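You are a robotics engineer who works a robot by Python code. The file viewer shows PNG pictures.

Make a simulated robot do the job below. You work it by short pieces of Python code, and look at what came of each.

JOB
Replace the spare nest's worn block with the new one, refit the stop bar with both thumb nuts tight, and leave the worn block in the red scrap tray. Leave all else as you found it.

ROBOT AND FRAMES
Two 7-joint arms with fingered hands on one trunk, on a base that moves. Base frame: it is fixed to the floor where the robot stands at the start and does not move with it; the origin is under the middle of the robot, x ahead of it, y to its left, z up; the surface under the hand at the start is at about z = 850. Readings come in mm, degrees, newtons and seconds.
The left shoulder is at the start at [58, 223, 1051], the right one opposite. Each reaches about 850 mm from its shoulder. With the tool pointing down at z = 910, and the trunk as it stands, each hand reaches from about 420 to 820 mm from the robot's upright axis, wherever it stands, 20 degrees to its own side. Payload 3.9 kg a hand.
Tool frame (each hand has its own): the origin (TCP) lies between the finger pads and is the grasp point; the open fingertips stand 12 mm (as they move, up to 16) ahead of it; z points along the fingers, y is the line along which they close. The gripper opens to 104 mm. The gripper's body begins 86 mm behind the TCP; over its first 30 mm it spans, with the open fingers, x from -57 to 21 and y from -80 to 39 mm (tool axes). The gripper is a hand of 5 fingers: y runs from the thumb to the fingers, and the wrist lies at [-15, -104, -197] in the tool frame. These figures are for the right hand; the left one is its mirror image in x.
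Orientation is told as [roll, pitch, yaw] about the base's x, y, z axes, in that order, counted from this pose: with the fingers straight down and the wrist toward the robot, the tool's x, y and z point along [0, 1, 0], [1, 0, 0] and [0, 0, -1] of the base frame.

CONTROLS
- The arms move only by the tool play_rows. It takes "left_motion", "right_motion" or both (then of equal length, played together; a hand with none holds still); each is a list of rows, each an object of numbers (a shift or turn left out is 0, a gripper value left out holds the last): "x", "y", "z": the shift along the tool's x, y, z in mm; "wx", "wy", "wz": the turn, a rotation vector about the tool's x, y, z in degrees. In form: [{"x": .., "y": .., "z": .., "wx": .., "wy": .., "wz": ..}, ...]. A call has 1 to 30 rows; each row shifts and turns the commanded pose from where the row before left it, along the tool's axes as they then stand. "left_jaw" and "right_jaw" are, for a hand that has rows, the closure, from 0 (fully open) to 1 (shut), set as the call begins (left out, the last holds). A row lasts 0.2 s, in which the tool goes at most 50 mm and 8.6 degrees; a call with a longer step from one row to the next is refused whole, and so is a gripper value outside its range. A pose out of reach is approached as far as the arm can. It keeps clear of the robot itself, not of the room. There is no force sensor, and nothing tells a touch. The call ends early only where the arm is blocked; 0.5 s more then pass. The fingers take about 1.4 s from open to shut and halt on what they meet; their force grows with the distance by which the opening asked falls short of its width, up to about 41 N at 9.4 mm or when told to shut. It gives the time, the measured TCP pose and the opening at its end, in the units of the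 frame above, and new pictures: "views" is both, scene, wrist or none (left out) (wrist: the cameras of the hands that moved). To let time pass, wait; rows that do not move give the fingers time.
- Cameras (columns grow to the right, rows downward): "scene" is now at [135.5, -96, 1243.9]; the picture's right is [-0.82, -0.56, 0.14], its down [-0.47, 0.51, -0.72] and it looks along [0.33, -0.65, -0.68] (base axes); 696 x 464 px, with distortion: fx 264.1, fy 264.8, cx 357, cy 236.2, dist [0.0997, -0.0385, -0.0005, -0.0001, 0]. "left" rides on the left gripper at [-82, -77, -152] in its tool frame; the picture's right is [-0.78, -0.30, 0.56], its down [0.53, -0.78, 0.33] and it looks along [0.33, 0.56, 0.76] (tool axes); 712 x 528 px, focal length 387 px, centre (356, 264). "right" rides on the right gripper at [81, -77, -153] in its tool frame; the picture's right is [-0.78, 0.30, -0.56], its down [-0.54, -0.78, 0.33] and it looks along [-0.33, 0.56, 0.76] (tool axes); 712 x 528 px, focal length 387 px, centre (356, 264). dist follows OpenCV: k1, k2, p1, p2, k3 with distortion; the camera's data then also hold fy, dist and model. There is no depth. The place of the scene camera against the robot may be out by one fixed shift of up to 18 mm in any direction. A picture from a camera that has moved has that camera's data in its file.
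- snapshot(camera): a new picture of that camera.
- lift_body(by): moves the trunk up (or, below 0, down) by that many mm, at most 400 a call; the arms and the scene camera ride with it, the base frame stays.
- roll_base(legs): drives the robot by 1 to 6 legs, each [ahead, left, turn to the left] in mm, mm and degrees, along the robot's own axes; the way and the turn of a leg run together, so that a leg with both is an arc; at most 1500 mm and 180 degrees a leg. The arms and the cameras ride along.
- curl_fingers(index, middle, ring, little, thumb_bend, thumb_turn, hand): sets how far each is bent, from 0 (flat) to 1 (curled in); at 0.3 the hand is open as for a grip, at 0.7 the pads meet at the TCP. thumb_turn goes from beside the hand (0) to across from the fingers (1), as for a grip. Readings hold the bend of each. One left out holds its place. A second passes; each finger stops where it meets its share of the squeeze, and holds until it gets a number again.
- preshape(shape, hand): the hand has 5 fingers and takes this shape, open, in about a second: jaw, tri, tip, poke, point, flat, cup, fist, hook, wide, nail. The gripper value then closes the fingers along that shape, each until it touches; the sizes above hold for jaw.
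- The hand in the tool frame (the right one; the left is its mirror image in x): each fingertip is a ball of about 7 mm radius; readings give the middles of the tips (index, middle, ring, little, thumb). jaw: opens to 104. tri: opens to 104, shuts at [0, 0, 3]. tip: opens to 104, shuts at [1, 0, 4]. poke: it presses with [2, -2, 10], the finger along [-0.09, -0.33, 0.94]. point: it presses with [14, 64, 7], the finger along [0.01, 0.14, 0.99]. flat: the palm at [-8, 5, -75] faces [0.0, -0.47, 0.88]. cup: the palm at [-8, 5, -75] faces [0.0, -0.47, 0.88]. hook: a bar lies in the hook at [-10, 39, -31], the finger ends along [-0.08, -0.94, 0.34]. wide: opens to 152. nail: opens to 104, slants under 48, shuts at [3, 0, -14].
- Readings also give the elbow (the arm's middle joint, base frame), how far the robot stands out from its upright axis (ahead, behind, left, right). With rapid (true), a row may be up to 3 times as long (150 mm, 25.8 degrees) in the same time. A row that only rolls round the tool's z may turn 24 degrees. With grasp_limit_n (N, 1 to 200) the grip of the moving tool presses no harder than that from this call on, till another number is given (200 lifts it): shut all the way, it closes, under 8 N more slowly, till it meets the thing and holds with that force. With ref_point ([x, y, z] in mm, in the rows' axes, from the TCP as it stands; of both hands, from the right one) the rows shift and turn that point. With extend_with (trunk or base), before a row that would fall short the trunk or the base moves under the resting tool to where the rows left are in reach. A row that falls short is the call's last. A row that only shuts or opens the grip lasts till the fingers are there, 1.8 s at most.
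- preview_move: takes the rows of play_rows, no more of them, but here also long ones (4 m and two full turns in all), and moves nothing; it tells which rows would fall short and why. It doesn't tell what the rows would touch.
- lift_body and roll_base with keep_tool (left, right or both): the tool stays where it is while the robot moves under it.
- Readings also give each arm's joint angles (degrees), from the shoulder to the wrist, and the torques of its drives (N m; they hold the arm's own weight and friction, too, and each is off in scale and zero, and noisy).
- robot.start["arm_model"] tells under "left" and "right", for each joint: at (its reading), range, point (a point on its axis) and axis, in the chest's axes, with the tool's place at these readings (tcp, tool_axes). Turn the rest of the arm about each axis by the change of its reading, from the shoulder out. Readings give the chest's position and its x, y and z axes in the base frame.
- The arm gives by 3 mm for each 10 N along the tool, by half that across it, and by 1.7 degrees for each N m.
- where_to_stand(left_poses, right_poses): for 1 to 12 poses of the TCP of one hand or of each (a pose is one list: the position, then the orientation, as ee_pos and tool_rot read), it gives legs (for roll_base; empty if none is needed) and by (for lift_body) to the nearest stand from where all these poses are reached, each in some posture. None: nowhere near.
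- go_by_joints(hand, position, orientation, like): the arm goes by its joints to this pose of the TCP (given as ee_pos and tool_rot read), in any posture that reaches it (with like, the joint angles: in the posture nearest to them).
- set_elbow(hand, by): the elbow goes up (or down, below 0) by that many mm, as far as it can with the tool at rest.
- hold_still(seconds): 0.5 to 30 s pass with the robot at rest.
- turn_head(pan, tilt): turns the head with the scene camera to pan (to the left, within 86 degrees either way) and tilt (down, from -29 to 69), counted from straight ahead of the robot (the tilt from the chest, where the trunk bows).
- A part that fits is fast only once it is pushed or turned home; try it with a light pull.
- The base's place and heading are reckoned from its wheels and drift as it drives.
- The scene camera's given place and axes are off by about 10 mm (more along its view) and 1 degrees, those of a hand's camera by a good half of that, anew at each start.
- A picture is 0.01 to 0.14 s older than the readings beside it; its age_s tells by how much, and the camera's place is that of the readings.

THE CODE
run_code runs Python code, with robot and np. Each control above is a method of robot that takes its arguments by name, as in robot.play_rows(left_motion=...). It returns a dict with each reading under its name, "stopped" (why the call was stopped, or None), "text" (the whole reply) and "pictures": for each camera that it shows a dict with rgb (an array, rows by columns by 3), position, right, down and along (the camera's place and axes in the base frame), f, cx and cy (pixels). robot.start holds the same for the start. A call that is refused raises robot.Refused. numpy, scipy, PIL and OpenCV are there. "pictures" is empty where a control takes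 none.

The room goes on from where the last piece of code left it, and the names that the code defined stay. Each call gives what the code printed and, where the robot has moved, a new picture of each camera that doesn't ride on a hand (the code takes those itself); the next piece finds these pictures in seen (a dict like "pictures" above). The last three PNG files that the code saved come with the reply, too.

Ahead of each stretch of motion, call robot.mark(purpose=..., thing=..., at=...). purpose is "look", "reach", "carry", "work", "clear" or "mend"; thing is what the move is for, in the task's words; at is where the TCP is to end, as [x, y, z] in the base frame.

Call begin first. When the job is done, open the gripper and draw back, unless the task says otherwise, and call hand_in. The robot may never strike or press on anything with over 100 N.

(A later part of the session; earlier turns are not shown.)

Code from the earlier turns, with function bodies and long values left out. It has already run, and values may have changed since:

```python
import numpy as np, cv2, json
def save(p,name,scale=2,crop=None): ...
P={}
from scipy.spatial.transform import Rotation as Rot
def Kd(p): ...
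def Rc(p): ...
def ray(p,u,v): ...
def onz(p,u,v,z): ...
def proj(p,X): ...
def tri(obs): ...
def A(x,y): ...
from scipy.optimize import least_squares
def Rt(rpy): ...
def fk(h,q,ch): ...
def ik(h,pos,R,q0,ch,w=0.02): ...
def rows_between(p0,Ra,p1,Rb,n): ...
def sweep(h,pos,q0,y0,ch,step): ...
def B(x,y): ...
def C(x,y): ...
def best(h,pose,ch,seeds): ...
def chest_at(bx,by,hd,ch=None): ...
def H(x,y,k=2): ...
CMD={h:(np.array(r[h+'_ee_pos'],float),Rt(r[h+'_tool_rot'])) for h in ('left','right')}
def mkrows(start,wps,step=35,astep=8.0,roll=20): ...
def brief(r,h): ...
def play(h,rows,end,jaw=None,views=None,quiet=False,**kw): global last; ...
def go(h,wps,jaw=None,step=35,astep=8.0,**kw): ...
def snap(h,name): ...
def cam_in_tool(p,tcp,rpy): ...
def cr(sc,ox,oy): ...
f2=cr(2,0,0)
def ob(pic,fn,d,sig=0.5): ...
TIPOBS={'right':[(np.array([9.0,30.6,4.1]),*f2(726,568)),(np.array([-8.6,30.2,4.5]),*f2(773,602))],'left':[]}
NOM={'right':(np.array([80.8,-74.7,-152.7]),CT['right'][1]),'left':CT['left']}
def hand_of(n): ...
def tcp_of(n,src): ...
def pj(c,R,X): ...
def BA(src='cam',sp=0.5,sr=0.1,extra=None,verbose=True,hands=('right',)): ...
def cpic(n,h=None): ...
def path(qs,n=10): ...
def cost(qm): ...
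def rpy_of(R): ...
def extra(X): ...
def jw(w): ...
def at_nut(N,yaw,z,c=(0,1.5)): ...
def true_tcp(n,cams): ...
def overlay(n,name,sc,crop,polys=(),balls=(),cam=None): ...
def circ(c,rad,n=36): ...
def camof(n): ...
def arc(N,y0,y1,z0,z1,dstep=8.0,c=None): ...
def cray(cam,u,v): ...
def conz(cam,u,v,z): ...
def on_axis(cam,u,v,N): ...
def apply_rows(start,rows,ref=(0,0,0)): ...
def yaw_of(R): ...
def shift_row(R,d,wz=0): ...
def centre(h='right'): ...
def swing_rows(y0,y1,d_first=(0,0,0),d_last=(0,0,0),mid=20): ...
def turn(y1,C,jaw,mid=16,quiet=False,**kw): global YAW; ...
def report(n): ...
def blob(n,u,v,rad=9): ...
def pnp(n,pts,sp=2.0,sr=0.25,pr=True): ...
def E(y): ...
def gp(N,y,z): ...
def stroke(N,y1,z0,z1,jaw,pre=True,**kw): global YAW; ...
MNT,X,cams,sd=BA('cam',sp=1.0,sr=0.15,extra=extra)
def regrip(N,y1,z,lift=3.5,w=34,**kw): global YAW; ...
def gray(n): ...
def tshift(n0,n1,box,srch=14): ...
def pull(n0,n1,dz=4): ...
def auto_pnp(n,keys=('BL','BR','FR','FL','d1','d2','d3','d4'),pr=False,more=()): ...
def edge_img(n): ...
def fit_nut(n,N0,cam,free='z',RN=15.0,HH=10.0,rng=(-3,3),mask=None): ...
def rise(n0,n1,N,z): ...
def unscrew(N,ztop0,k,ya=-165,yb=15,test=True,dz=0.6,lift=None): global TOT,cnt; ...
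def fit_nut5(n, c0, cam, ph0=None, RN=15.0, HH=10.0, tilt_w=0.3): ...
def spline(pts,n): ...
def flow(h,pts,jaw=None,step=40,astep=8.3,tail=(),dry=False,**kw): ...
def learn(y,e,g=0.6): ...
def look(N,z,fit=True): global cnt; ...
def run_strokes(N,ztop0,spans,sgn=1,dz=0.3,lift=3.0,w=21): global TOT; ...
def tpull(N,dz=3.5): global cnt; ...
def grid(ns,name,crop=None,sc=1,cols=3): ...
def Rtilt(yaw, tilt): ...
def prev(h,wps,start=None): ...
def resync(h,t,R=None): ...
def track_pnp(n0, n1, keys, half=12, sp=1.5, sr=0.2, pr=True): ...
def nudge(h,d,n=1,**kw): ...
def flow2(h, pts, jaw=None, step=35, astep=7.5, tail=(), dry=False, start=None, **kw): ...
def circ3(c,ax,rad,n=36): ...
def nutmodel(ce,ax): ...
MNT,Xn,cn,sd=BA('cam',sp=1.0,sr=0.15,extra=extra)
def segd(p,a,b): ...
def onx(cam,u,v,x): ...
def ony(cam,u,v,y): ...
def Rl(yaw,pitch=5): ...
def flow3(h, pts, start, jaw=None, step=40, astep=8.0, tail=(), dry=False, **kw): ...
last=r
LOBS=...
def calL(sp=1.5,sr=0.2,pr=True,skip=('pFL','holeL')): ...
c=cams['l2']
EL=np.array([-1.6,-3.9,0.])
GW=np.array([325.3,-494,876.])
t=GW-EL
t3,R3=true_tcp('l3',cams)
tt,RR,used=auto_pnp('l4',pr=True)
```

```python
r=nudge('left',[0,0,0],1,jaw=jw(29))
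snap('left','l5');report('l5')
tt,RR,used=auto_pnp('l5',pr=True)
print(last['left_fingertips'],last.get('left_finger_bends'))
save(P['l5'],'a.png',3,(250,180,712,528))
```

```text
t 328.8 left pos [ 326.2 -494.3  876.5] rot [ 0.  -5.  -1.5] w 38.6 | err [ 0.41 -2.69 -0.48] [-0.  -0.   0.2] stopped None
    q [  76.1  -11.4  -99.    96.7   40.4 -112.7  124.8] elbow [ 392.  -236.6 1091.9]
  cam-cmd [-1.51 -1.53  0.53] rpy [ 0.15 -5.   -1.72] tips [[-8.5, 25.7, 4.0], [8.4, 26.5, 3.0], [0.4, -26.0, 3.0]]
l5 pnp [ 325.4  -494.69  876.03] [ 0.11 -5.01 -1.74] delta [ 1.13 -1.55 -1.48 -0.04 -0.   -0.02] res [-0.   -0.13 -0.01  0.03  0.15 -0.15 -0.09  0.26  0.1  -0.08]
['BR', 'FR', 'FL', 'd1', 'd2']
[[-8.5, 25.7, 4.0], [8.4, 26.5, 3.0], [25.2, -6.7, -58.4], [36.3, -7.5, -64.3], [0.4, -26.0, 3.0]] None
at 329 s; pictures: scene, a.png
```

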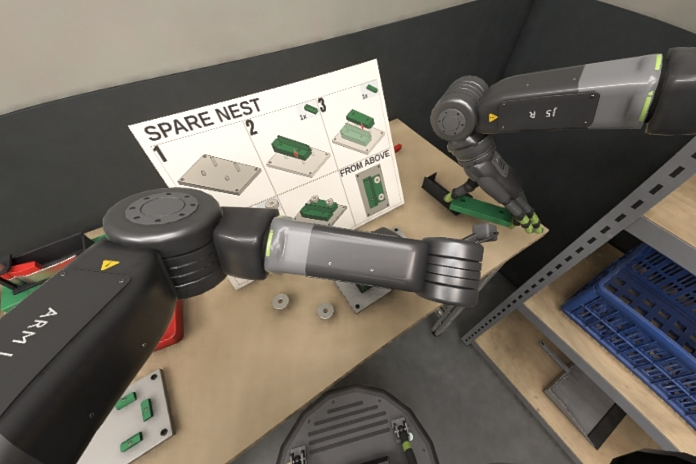

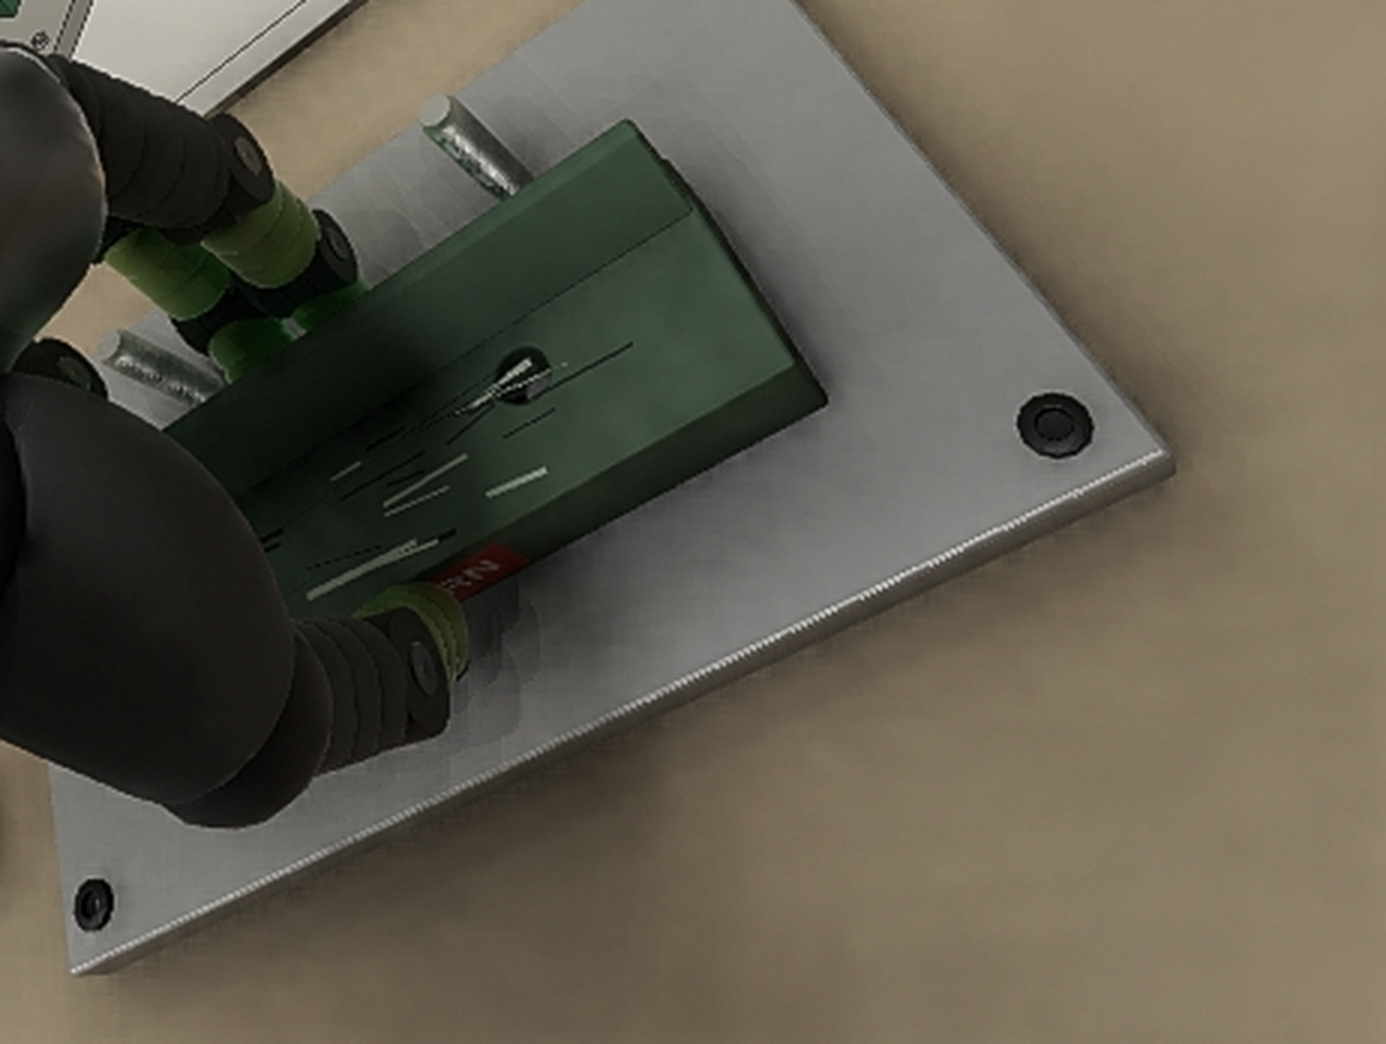

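```python
robot.mark(purpose='work',thing='worn block (pull off its dowels)',at=[325.4,-494.6,885])
r=nudge('left',[0,0,9],3)
snap('left','l6');report('l6')
tt,RR,used=auto_pnp('l6',pr=True)
print(last['left_fingertips'])
BW=[(440,210,490,260),(490,280,535,325),(400,285,450,330),(370,350,430,385)]
for b in BW: print(tshift('l5','l6',b))
save(P['l6'],'a.png',3,(250,180,712,528))
```

```text
t 329.9 left pos [ 325.6 -492.1  885.4] rot [ 0.2 -4.9 -1.5] w 35.8 | err [-0.19 -0.49 -0.58] [0.2  0.09 0.22] stopped None
    q [  76.6  -11.3  -98.    97.4   40.9 -113.6  124.5] elbow [ 395.1 -236.5 1090.9]
  cam-cmd [-0.72 -0.39  0.2 ] rpy [ 0.18 -4.89 -1.63] tips [[-9.3, 24.5, 4.5], [8.0, 24.6, 3.9], [-0.1, -24.4, 3.2]]
l6 pnp [ 325.37 -493.92  883.97] [ 0.13 -4.88 -1.68] delta [ 0.3  -1.91 -2.2  -0.05  0.01 -0.06] res [ 0.08 -0.07 -0.05  0.04  0.17 -0.18 -0.15  0.52  0.2  -0.3 ]
['BR', 'FR', 'FL', 'd1', 'd2']
[[-9.3, 24.5, 4.5], [8.0, 24.6, 3.9], [24.7, -5.8, -61.2], [35.5, -7.1, -66.6], [-0.1, -24.4, 3.2]]
(array([-0.7, -1.8]), 0.88)
(array([ 0.17, -1.66]), 0.8)
(array([ 0.26, -0.82]), 0.92)
(array([ 1.53, -1.03]), 0.78)
at 330 s; pictures: scene, a.png
```

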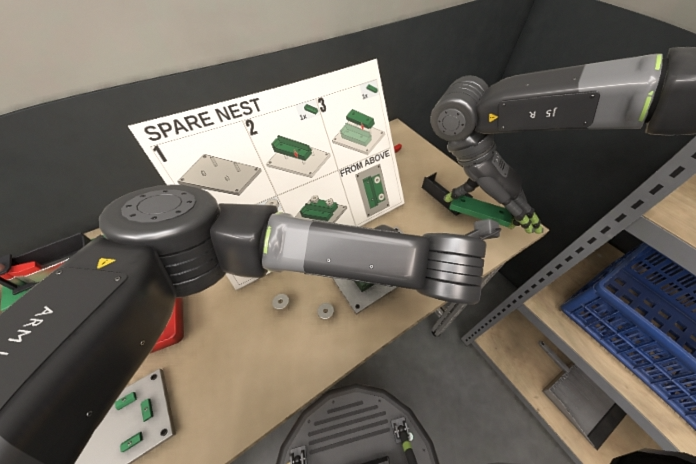

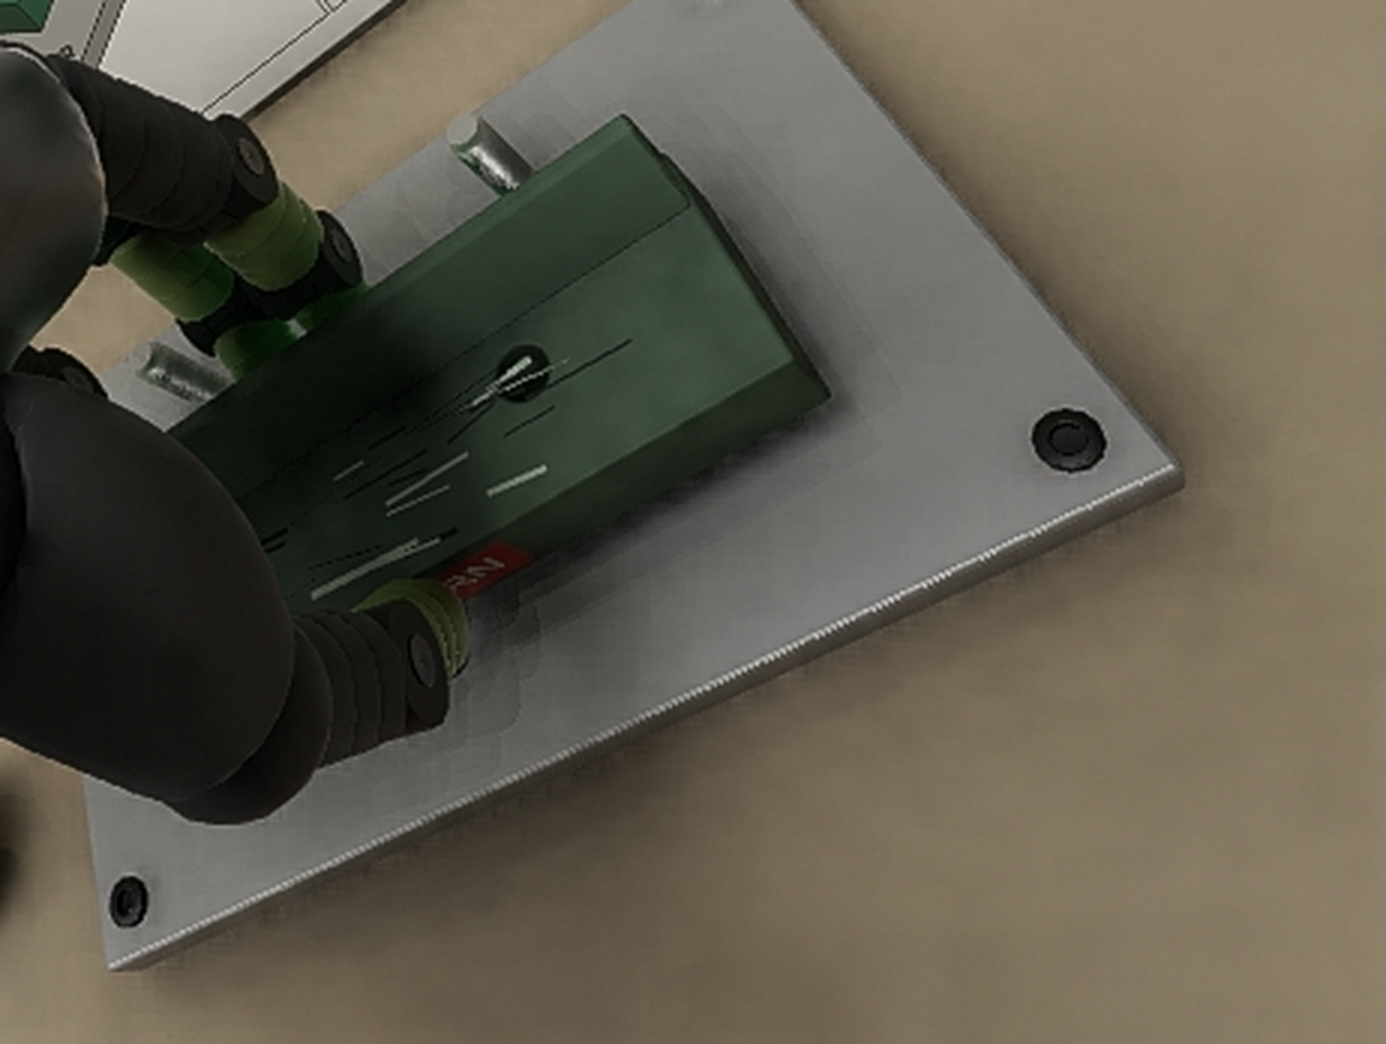

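```python
robot.mark(purpose='carry',thing='worn block to the red scrap tray',at=[495,-62,870])
r=go('left',[(CMD['left'][0]+[0,0,12],CMD['left'][1],1),(CMD['left'][0]+[0,0,36],CMD['left'][1],1)])
snap('left','l7');report('l7')
tt,RR,used=auto_pnp('l7',pr=True)
for b in BW: print(tshift('l6','l7',b))
save(P['l7'],'a.png',2)
c=camof('l1')
for z in (875,883):
    print(z,[conz(c,*f2(*p),z).round(0).tolist() for p in ((778,728),(1157,620),(1273,899))])
print([conz(c,*f2(*p),850).round(0).tolist() for p in ((805,745),(1150,655),(1245,880))])
```

```text
t 330.8 left pos [ 324.8 -494.   921.7] rot [ 0.1 -5.  -1.6] w 33.7 | err [-0.99 -2.39 -0.28] [ 0.1  -0.    0.11] stopped None
    q [  81.9  -11.6  -95.5   99.4   46.5 -115.3  125.3] elbow [ 398.8 -239.5 1125. ]
  cam-cmd [-2.82 -0.26 -0.74] rpy [ 0.14 -4.9  -1.54] tips [[-9.3, 24.5, 4.5], [8.8, 25.0, 3.7], [-0.3, -23.8, 3.2]]
l7 pnp [ 324.63 -493.74  920.18] [ 0.08 -4.95 -1.64] delta [ 1.67 -1.86 -1.05 -0.06 -0.05 -0.1 ] res [ 0.16 -0.07 -0.09  0.1   0.17 -0.33 -0.03  0.29  0.17 -0.05 -0.18 -0.1 ]
['BR', 'FR', 'FL', 'd1', 'd2', 'd3']
(array([-0.09,  0.31]), 0.87)
(array([-0.5 , -0.01]), 0.76)
(array([-0.4 , -0.28]), 0.93)
(array([ 0.42, -0.73]), 0.77)
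875 [[564.0, 27.0, 875.0], [522.0, -158.0, 875.0], [416.0, -133.0, 875.0]]
883 [[561.0, 23.0, 883.0], [520.0, -158.0, 883.0], [416.0, -133.0, 883.0]]
[[557.0, 27.0, 850.0], [517.0, -148.0, 850.0], [425.0, -128.0, 850.0]]
at 331 s; pictures: scene, a.png
```

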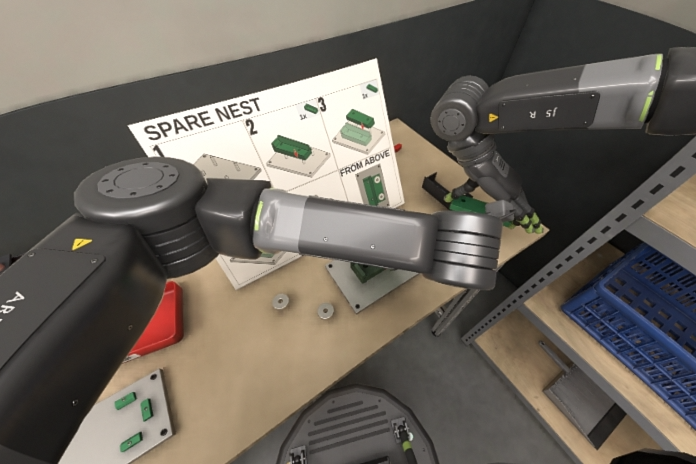

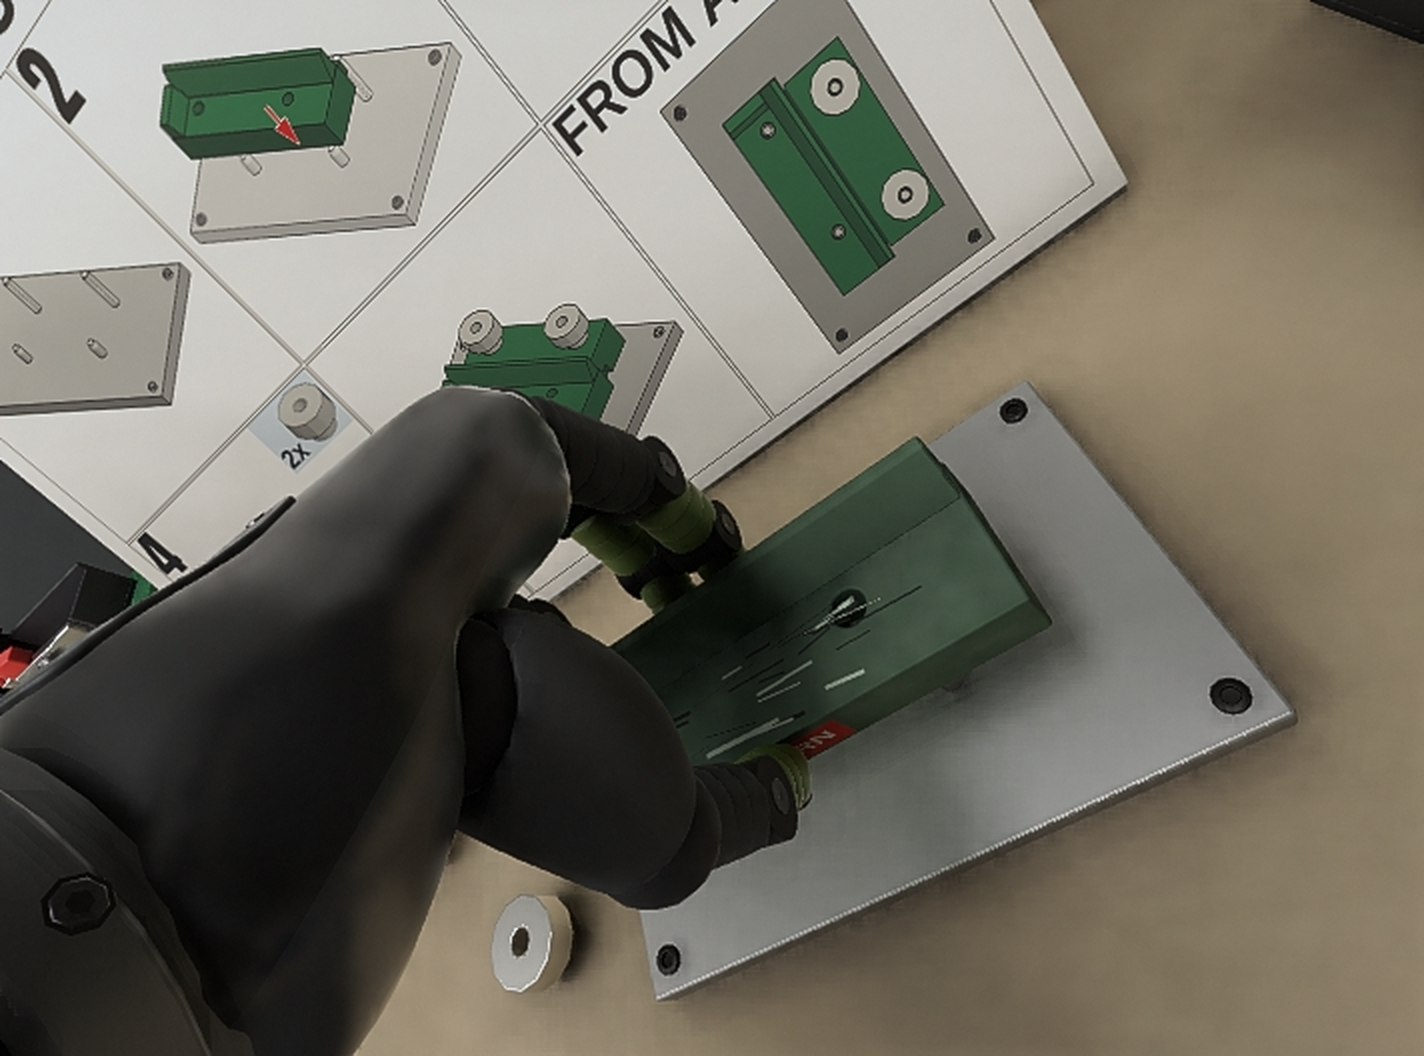

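```python
def dry3(h,pts,start,p0=None,step=40,astep=8.0,tail=()):
    from scipy.interpolate import PchipInterpolator
    p0=CMD[h][0] if p0 is None else np.array(p0,float)
    pts=np.array([list(p0)+list(start)]+list(pts),float)
    s=np.r_[0,np.cumsum(np.linalg.norm(np.diff(pts[:,:3],axis=0),axis=1)+3*np.linalg.norm(np.diff(pts[:,3:],axis=0),axis=1))]
    f=PchipInterpolator(s/s[-1],pts)
    for n in range(2,31-len(tail)):
        u=np.linspace(0,1,n+1)[1:];u=0.65*u+0.35*(3*u**2-2*u**3)
        rows,end=mkrows((p0,Rl(*start)),[(a[:3],Rl(a[3],a[4]),1) for a in f(u)])
        if max(np.linalg.norm([o['x'],o['y'],o['z']]) for o in rows)<step and max(np.linalg.norm([o['wx'],o['wy'],o['wz']]) for o in rows)<astep: break
    r2,end=mkrows(end,list(tail));rows+=r2
    return rows,end,f(u)
SH=np.array([141,-25,1184.])
for pth in ([[352,-400,930,-2,2],[395,-300,930,-5,-4],[430,-200,930,-8,-10],[478,-100,925,-13,-6],[490,-58,905,-14,2],[490,-56,872,-14,5]],
            [[352,-400,930,-2,2],[395,-300,930,-5,-4],[430,-200,930,-8,-12],[478,-100,925,-13,-10],[492,-58,905,-16,-2],[492,-56,872,-16,3]]):
    rows,end,q=dry3('left',pth,(-1.7,5))
    print(len(rows),robot.preview_move(left_motion=rows)['text'].split('\n')[0])
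    print([int(np.linalg.norm(a[:3]+Rl(a[3],a[4])@[15,-104,-197]-SH)) for a in q])
```

```text
16 every row is in reach
[435, 409, 383, 357, 334, 314, 296, 283, 275, 268, 267, 268, 265, 261, 260, 266]
17 every row is in reach
[436, 412, 386, 362, 339, 319, 302, 290, 284, 278, 275, 277, 281, 279, 274, 271, 273]
at 331 s; pictures: scene
```

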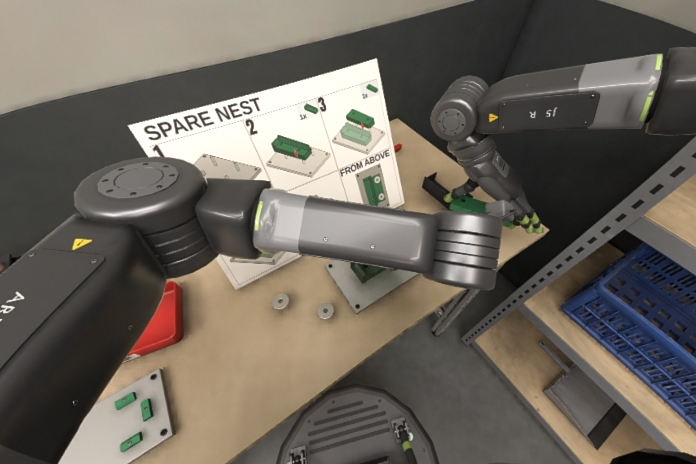

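```python
r=flow3('left',[[352,-400,930,-2,2],[395,-300,930,-5,-4],[430,-200,930,-8,-11],[478,-100,925,-13,-8],[490,-56,905,-14,1]],(-1.7,5))
snap('left','l8');report('l8')
for b in BW: print(tshift('l7','l8',b))
save(P['l8'],'a.png',2)
```

```text
t 335.1 left pos [490.8 -58.  904.3] rot [  0.1  -1.1 -13.8] w 33.1 | err [ 0.8 -2.  -0.7] [ 0.07 -0.12  0.2 ] stopped None
    q [  91.1   91.  -109.1  138.9   37.6  -60.6   72.3] elbow [ 280.2  255.7 1175.7]
  cam-cmd [-0.08 -0.78 -0.24] rpy [  0.12  -1.09 -13.72] tips [[-9.3, 24.5, 4.5], [8.8, 25.0, 3.7], [-0.3, -23.8, 3.2]]
(array([3.16, 2.84]), 0.56)
(array([1.76, 3.2 ]), 0.69)
(array([1.62, 0.88]), 0.88)
(array([0.15, 0.12]), 0.76)
at 335 s; pictures: scene, a.png
```

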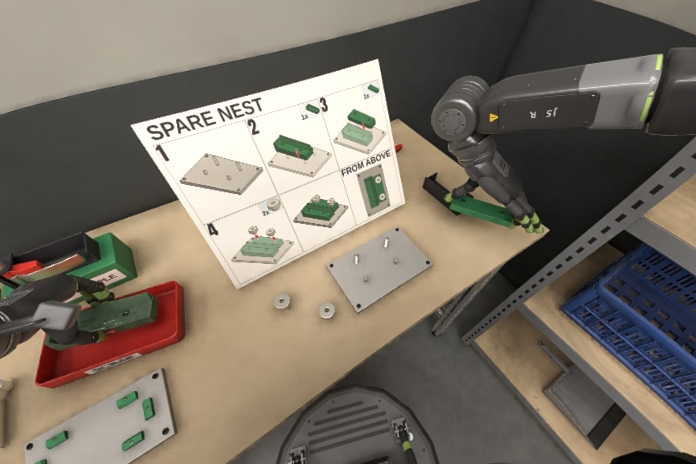

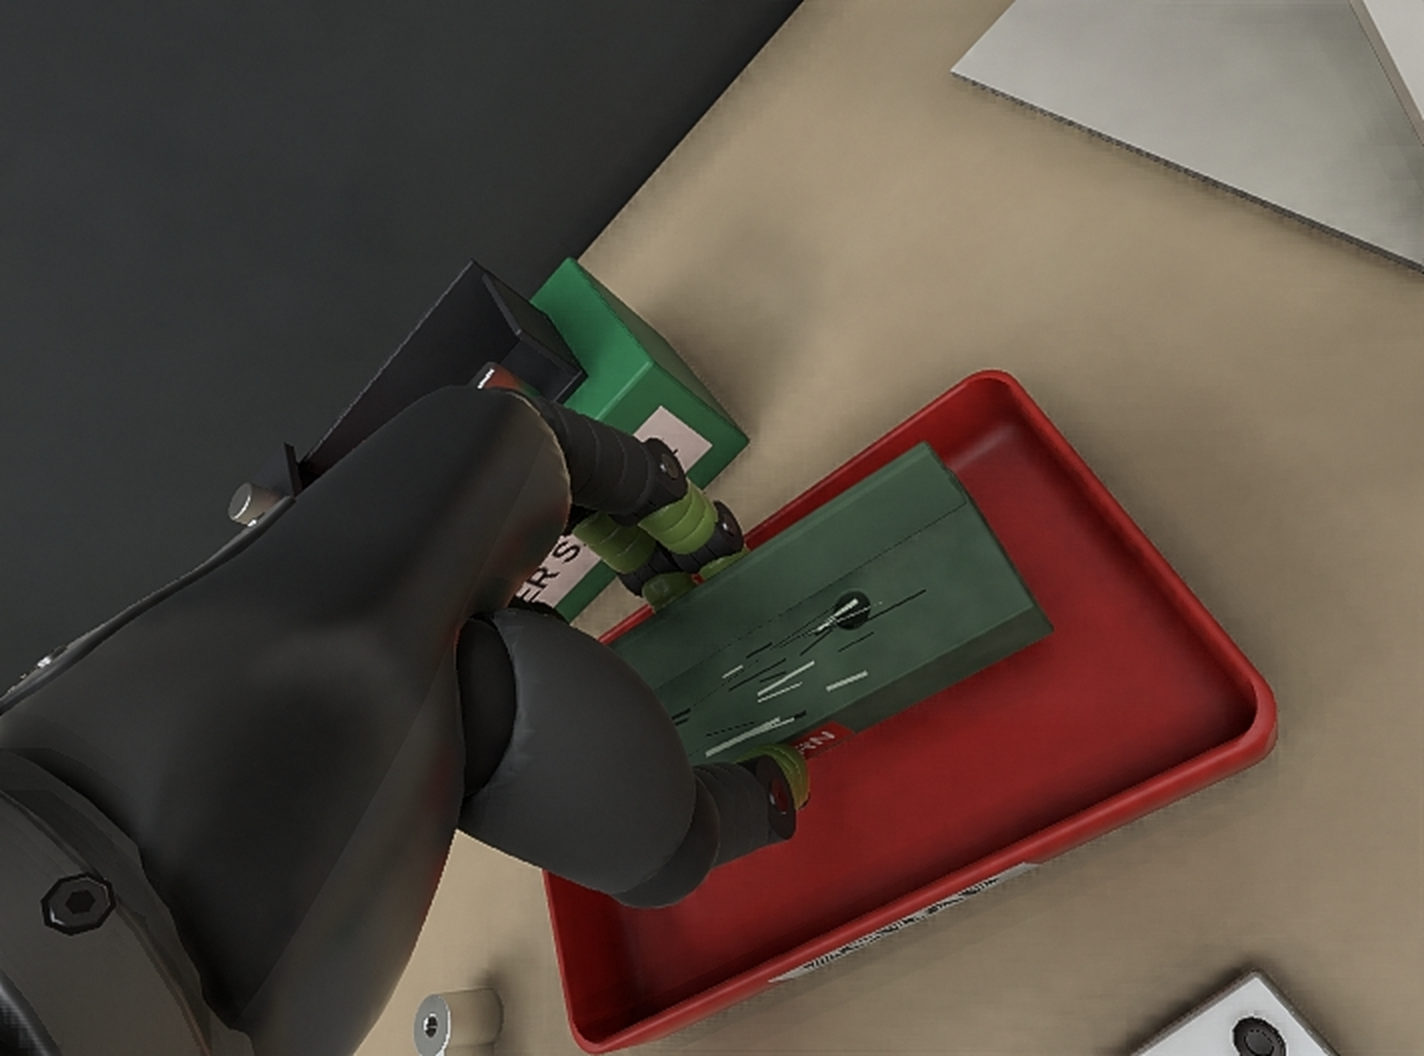

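```python
def tri2(obs):
    A=np.zeros((3,3));b=np.zeros(3);rs=[]
    for cam,u,v in obs:
        c,w=cray(cam,u,v);w=w/np.linalg.norm(w);M=np.eye(3)-np.outer(w,w);A+=M;b+=M@c;rs.append((c,M))
    x=np.linalg.solve(A,b);return x,[round(float(np.linalg.norm(M@(x-c))),1) for c,M in rs]
c1,c8=camof('l1'),camof('l8')
for nm,a,b in (('A',(1150,628),(992,374)),('B',(1265,890),(1268,718)),('boxcorner',(959,583),(749,441)),('boxtopfar',(860,434),(570,259)),('cardfoot',(1167,344),(952,71)),('bolt',(1212,1039),(1259,1040))):
    print(nm,tri2([(c1,*f2(*a)),(c8,*f2(*b))]))
for z in (868,872,876,880): print(z,[conz(c8,*f2(*p),z).round(0).tolist() for p in ((992,374),(1268,718),(582,1040))])
save(seen['scene'],'a.png',5,(0,220,240,464))
```

```text
A (array([ 519.56, -154.62,  877.61]), [0.9, 0.9])
B (array([ 419.38, -132.87,  877.35]), [0.4, 0.4])
boxcorner (array([594.58, -91.56, 847.72]), [0.7, 0.7])
boxtopfar (array([669.67, -93.99, 907.94]), [0.4, 0.4])
cardfoot (array([ 645.93, -241.48,  852.5 ]), [0.8, 0.8])
bolt (array([383.91, -90.12, 875.84]), [1.0, 1.0])
868 [[526.0, -158.0, 868.0], [420.0, -134.0, 868.0], [463.0, 53.0, 868.0]]
872 [[523.0, -157.0, 872.0], [420.0, -134.0, 872.0], [462.0, 50.0, 872.0]]
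876 [[520.0, -156.0, 876.0], [419.0, -133.0, 876.0], [460.0, 46.0, 876.0]]
880 [[518.0, -155.0, 880.0], [419.0, -133.0, 880.0], [459.0, 43.0, 880.0]]
at 335 s; pictures: a.png
```

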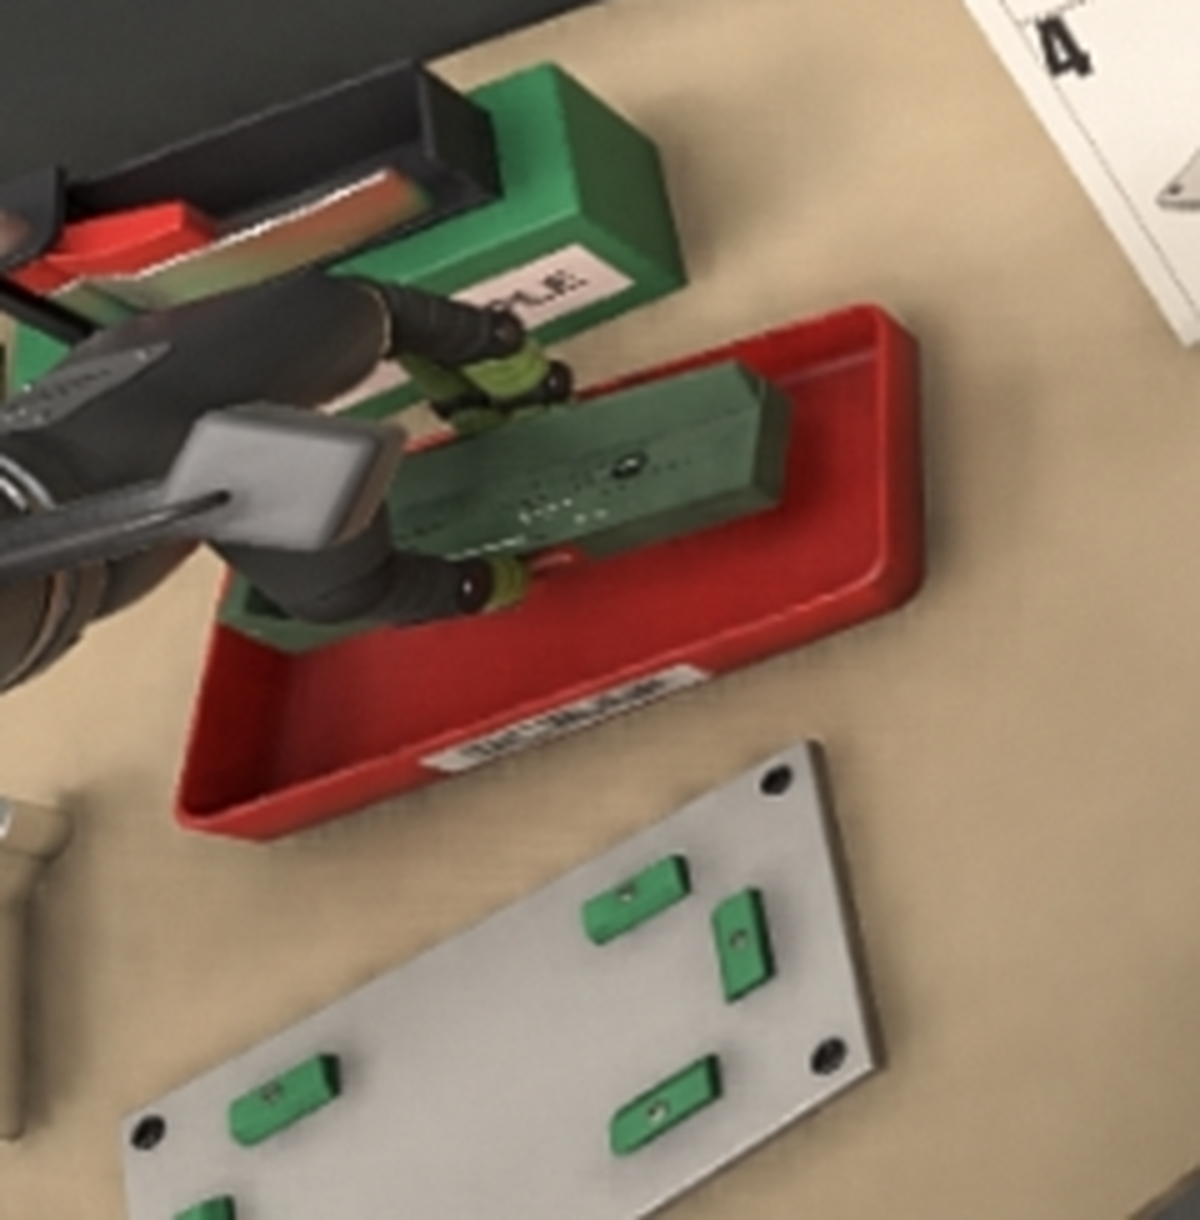

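```python
r=go('left',[([489,-54.5,880],Rl(-13.5,4.5),1),([489,-54.5,872.5],Rl(-13.2,5),1),([489,-54.5,869.5],Rl(-13.2,5),1)])
snap('left','l9');report('l9')
for b in BW: print(tshift('l8','l9',b))
save(P['l9'],'a.png',2)
```

```text
t 336.2 left pos [488.8 -56.4 870.6] rot [ -0.1  -5.1 -13.3] w 34.5 | err [-0.2 -1.9  1.1] [-0.12 -0.07 -0.11] stopped None
    q [  84.9   89.9 -114.   138.3   20.7  -56.5   83.2] elbow [ 284.7  257.6 1172.8]
  cam-cmd [-0.98 -2.2   1.67] rpy [ -0.06  -5.1  -13.19] tips [[-7.9, 26.0, 4.1], [9.4, 25.9, 3.0], [0.2, -23.2, 2.5]]
(array([-3.25, -2.35]), 0.6)
(array([-2.83, -3.91]), 0.85)
(array([-2.23, -2.06]), 0.92)
(array([-1.11, -1.73]), 0.81)
at 336 s; pictures: scene, a.png
```

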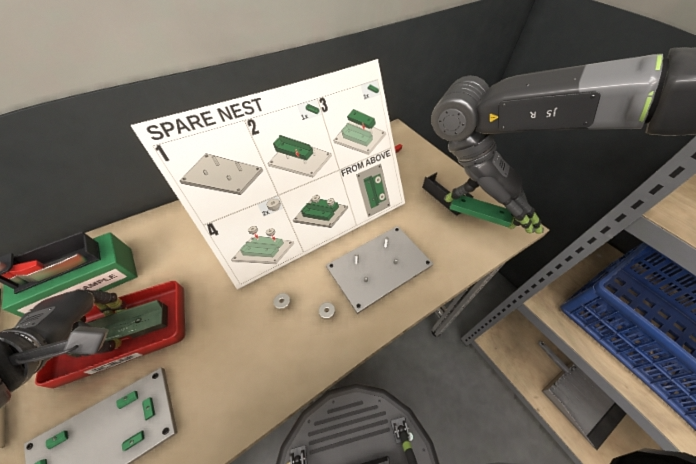

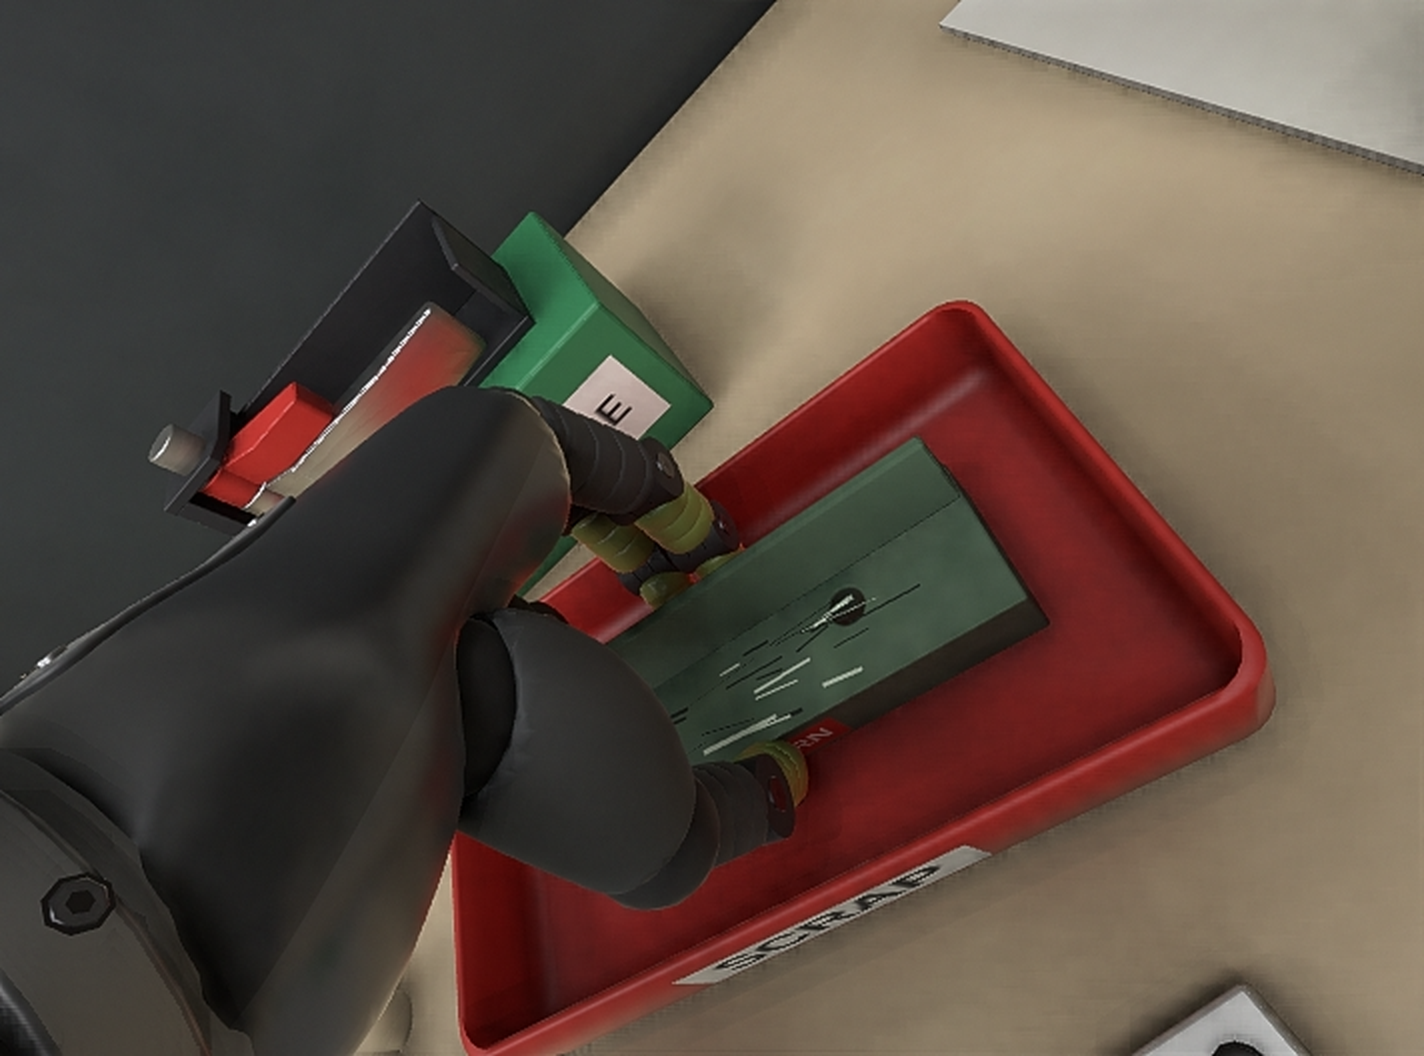

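```python
robot.mark(purpose='clear',thing='worn block',at=[492,-45,915])
r=nudge('left',[0,0,0],1,jaw=jw(54))
snap('left','l10');print(last['left_fingertips'])
for b in BW: print(tshift('l9','l10',b))
print([k for k in P if not(k[0] in 'rl' and k[1:].isdigit())])
for k in P:
    if not(k[0] in 'rl' and k[1:].isdigit()): print(k,P[k]['rgb'].shape,np.round(P[k]['position']),np.round(P[k]['along'],2))
```

```text
t 337.7 left pos [488.4 -55.8 870.5] rot [  0.   -5.  -13.2] w 53.9 | err [-0.6 -1.3  1. ] [-0. -0. -0.] stopped None
    q [  84.8   89.7 -114.   138.2   20.6  -56.6   83.4] elbow [ 282.8  253.9 1168.2]
[[-7.8, 34.9, 4.5], [7.7, 36.6, 3.8], [24.9, -6.3, -56.9], [36.9, -9.0, -63.3], [0.4, -33.1, 2.7]]
(array([-2.58, -5.  ]), 0.88)
(array([-3.57, -5.59]), 0.89)
(array([-2.29, -6.01]), 0.93)
(array([-3.27, -6.14]), 0.75)
['scene', 'left', 'right', 's1', 's2', 's3', 's4', 's5']
scene (464, 696, 3) [ 136.  -96. 1244.] [ 0.33 -0.65 -0.68]
left (528, 712, 3) [ 422. -146. 1241.] [ 0.55  0.34 -0.76]
right (528, 712, 3) [ 264. -293. 1189.] [ 0.56 -0.33 -0.76]
s1 (464, 696, 3) [ 181.    7. 1232.] [ 0.64  0.07 -0.76]
s2 (464, 696, 3) [ 135.  -21. 1197.] [ 0.24 -0.1  -0.97]
s3 (464, 696, 3) [  77.  -22. 1334.] [ 0.36 -0.1  -0.93]
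s4 (464, 696, 3) [ 123. -297. 1357.] [ 0.48 -0.34 -0.81]
s5 (464, 696, 3) [ 124. -296. 1358.] [ 0.48 -0.34 -0.81]
at 338 s; pictures: scene
```

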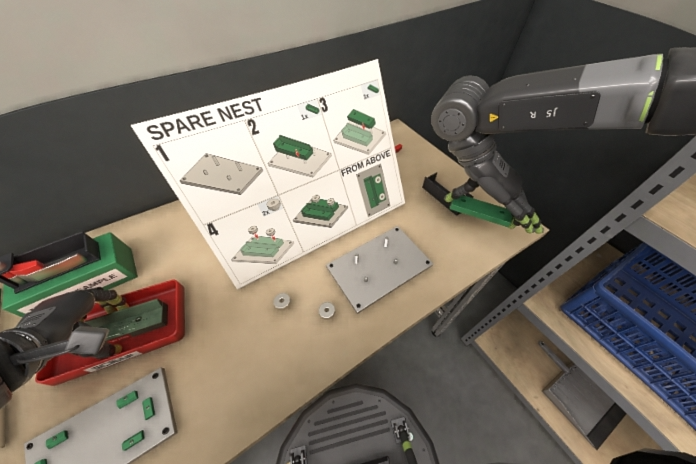

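```python
save(P['s1'],'a.png',2)
save(P['left'],'b.png',2)
save(P['l10'],'c.png',1.5)
```

```text
at 338 s; pictures: a.png, b.png, c.png
```

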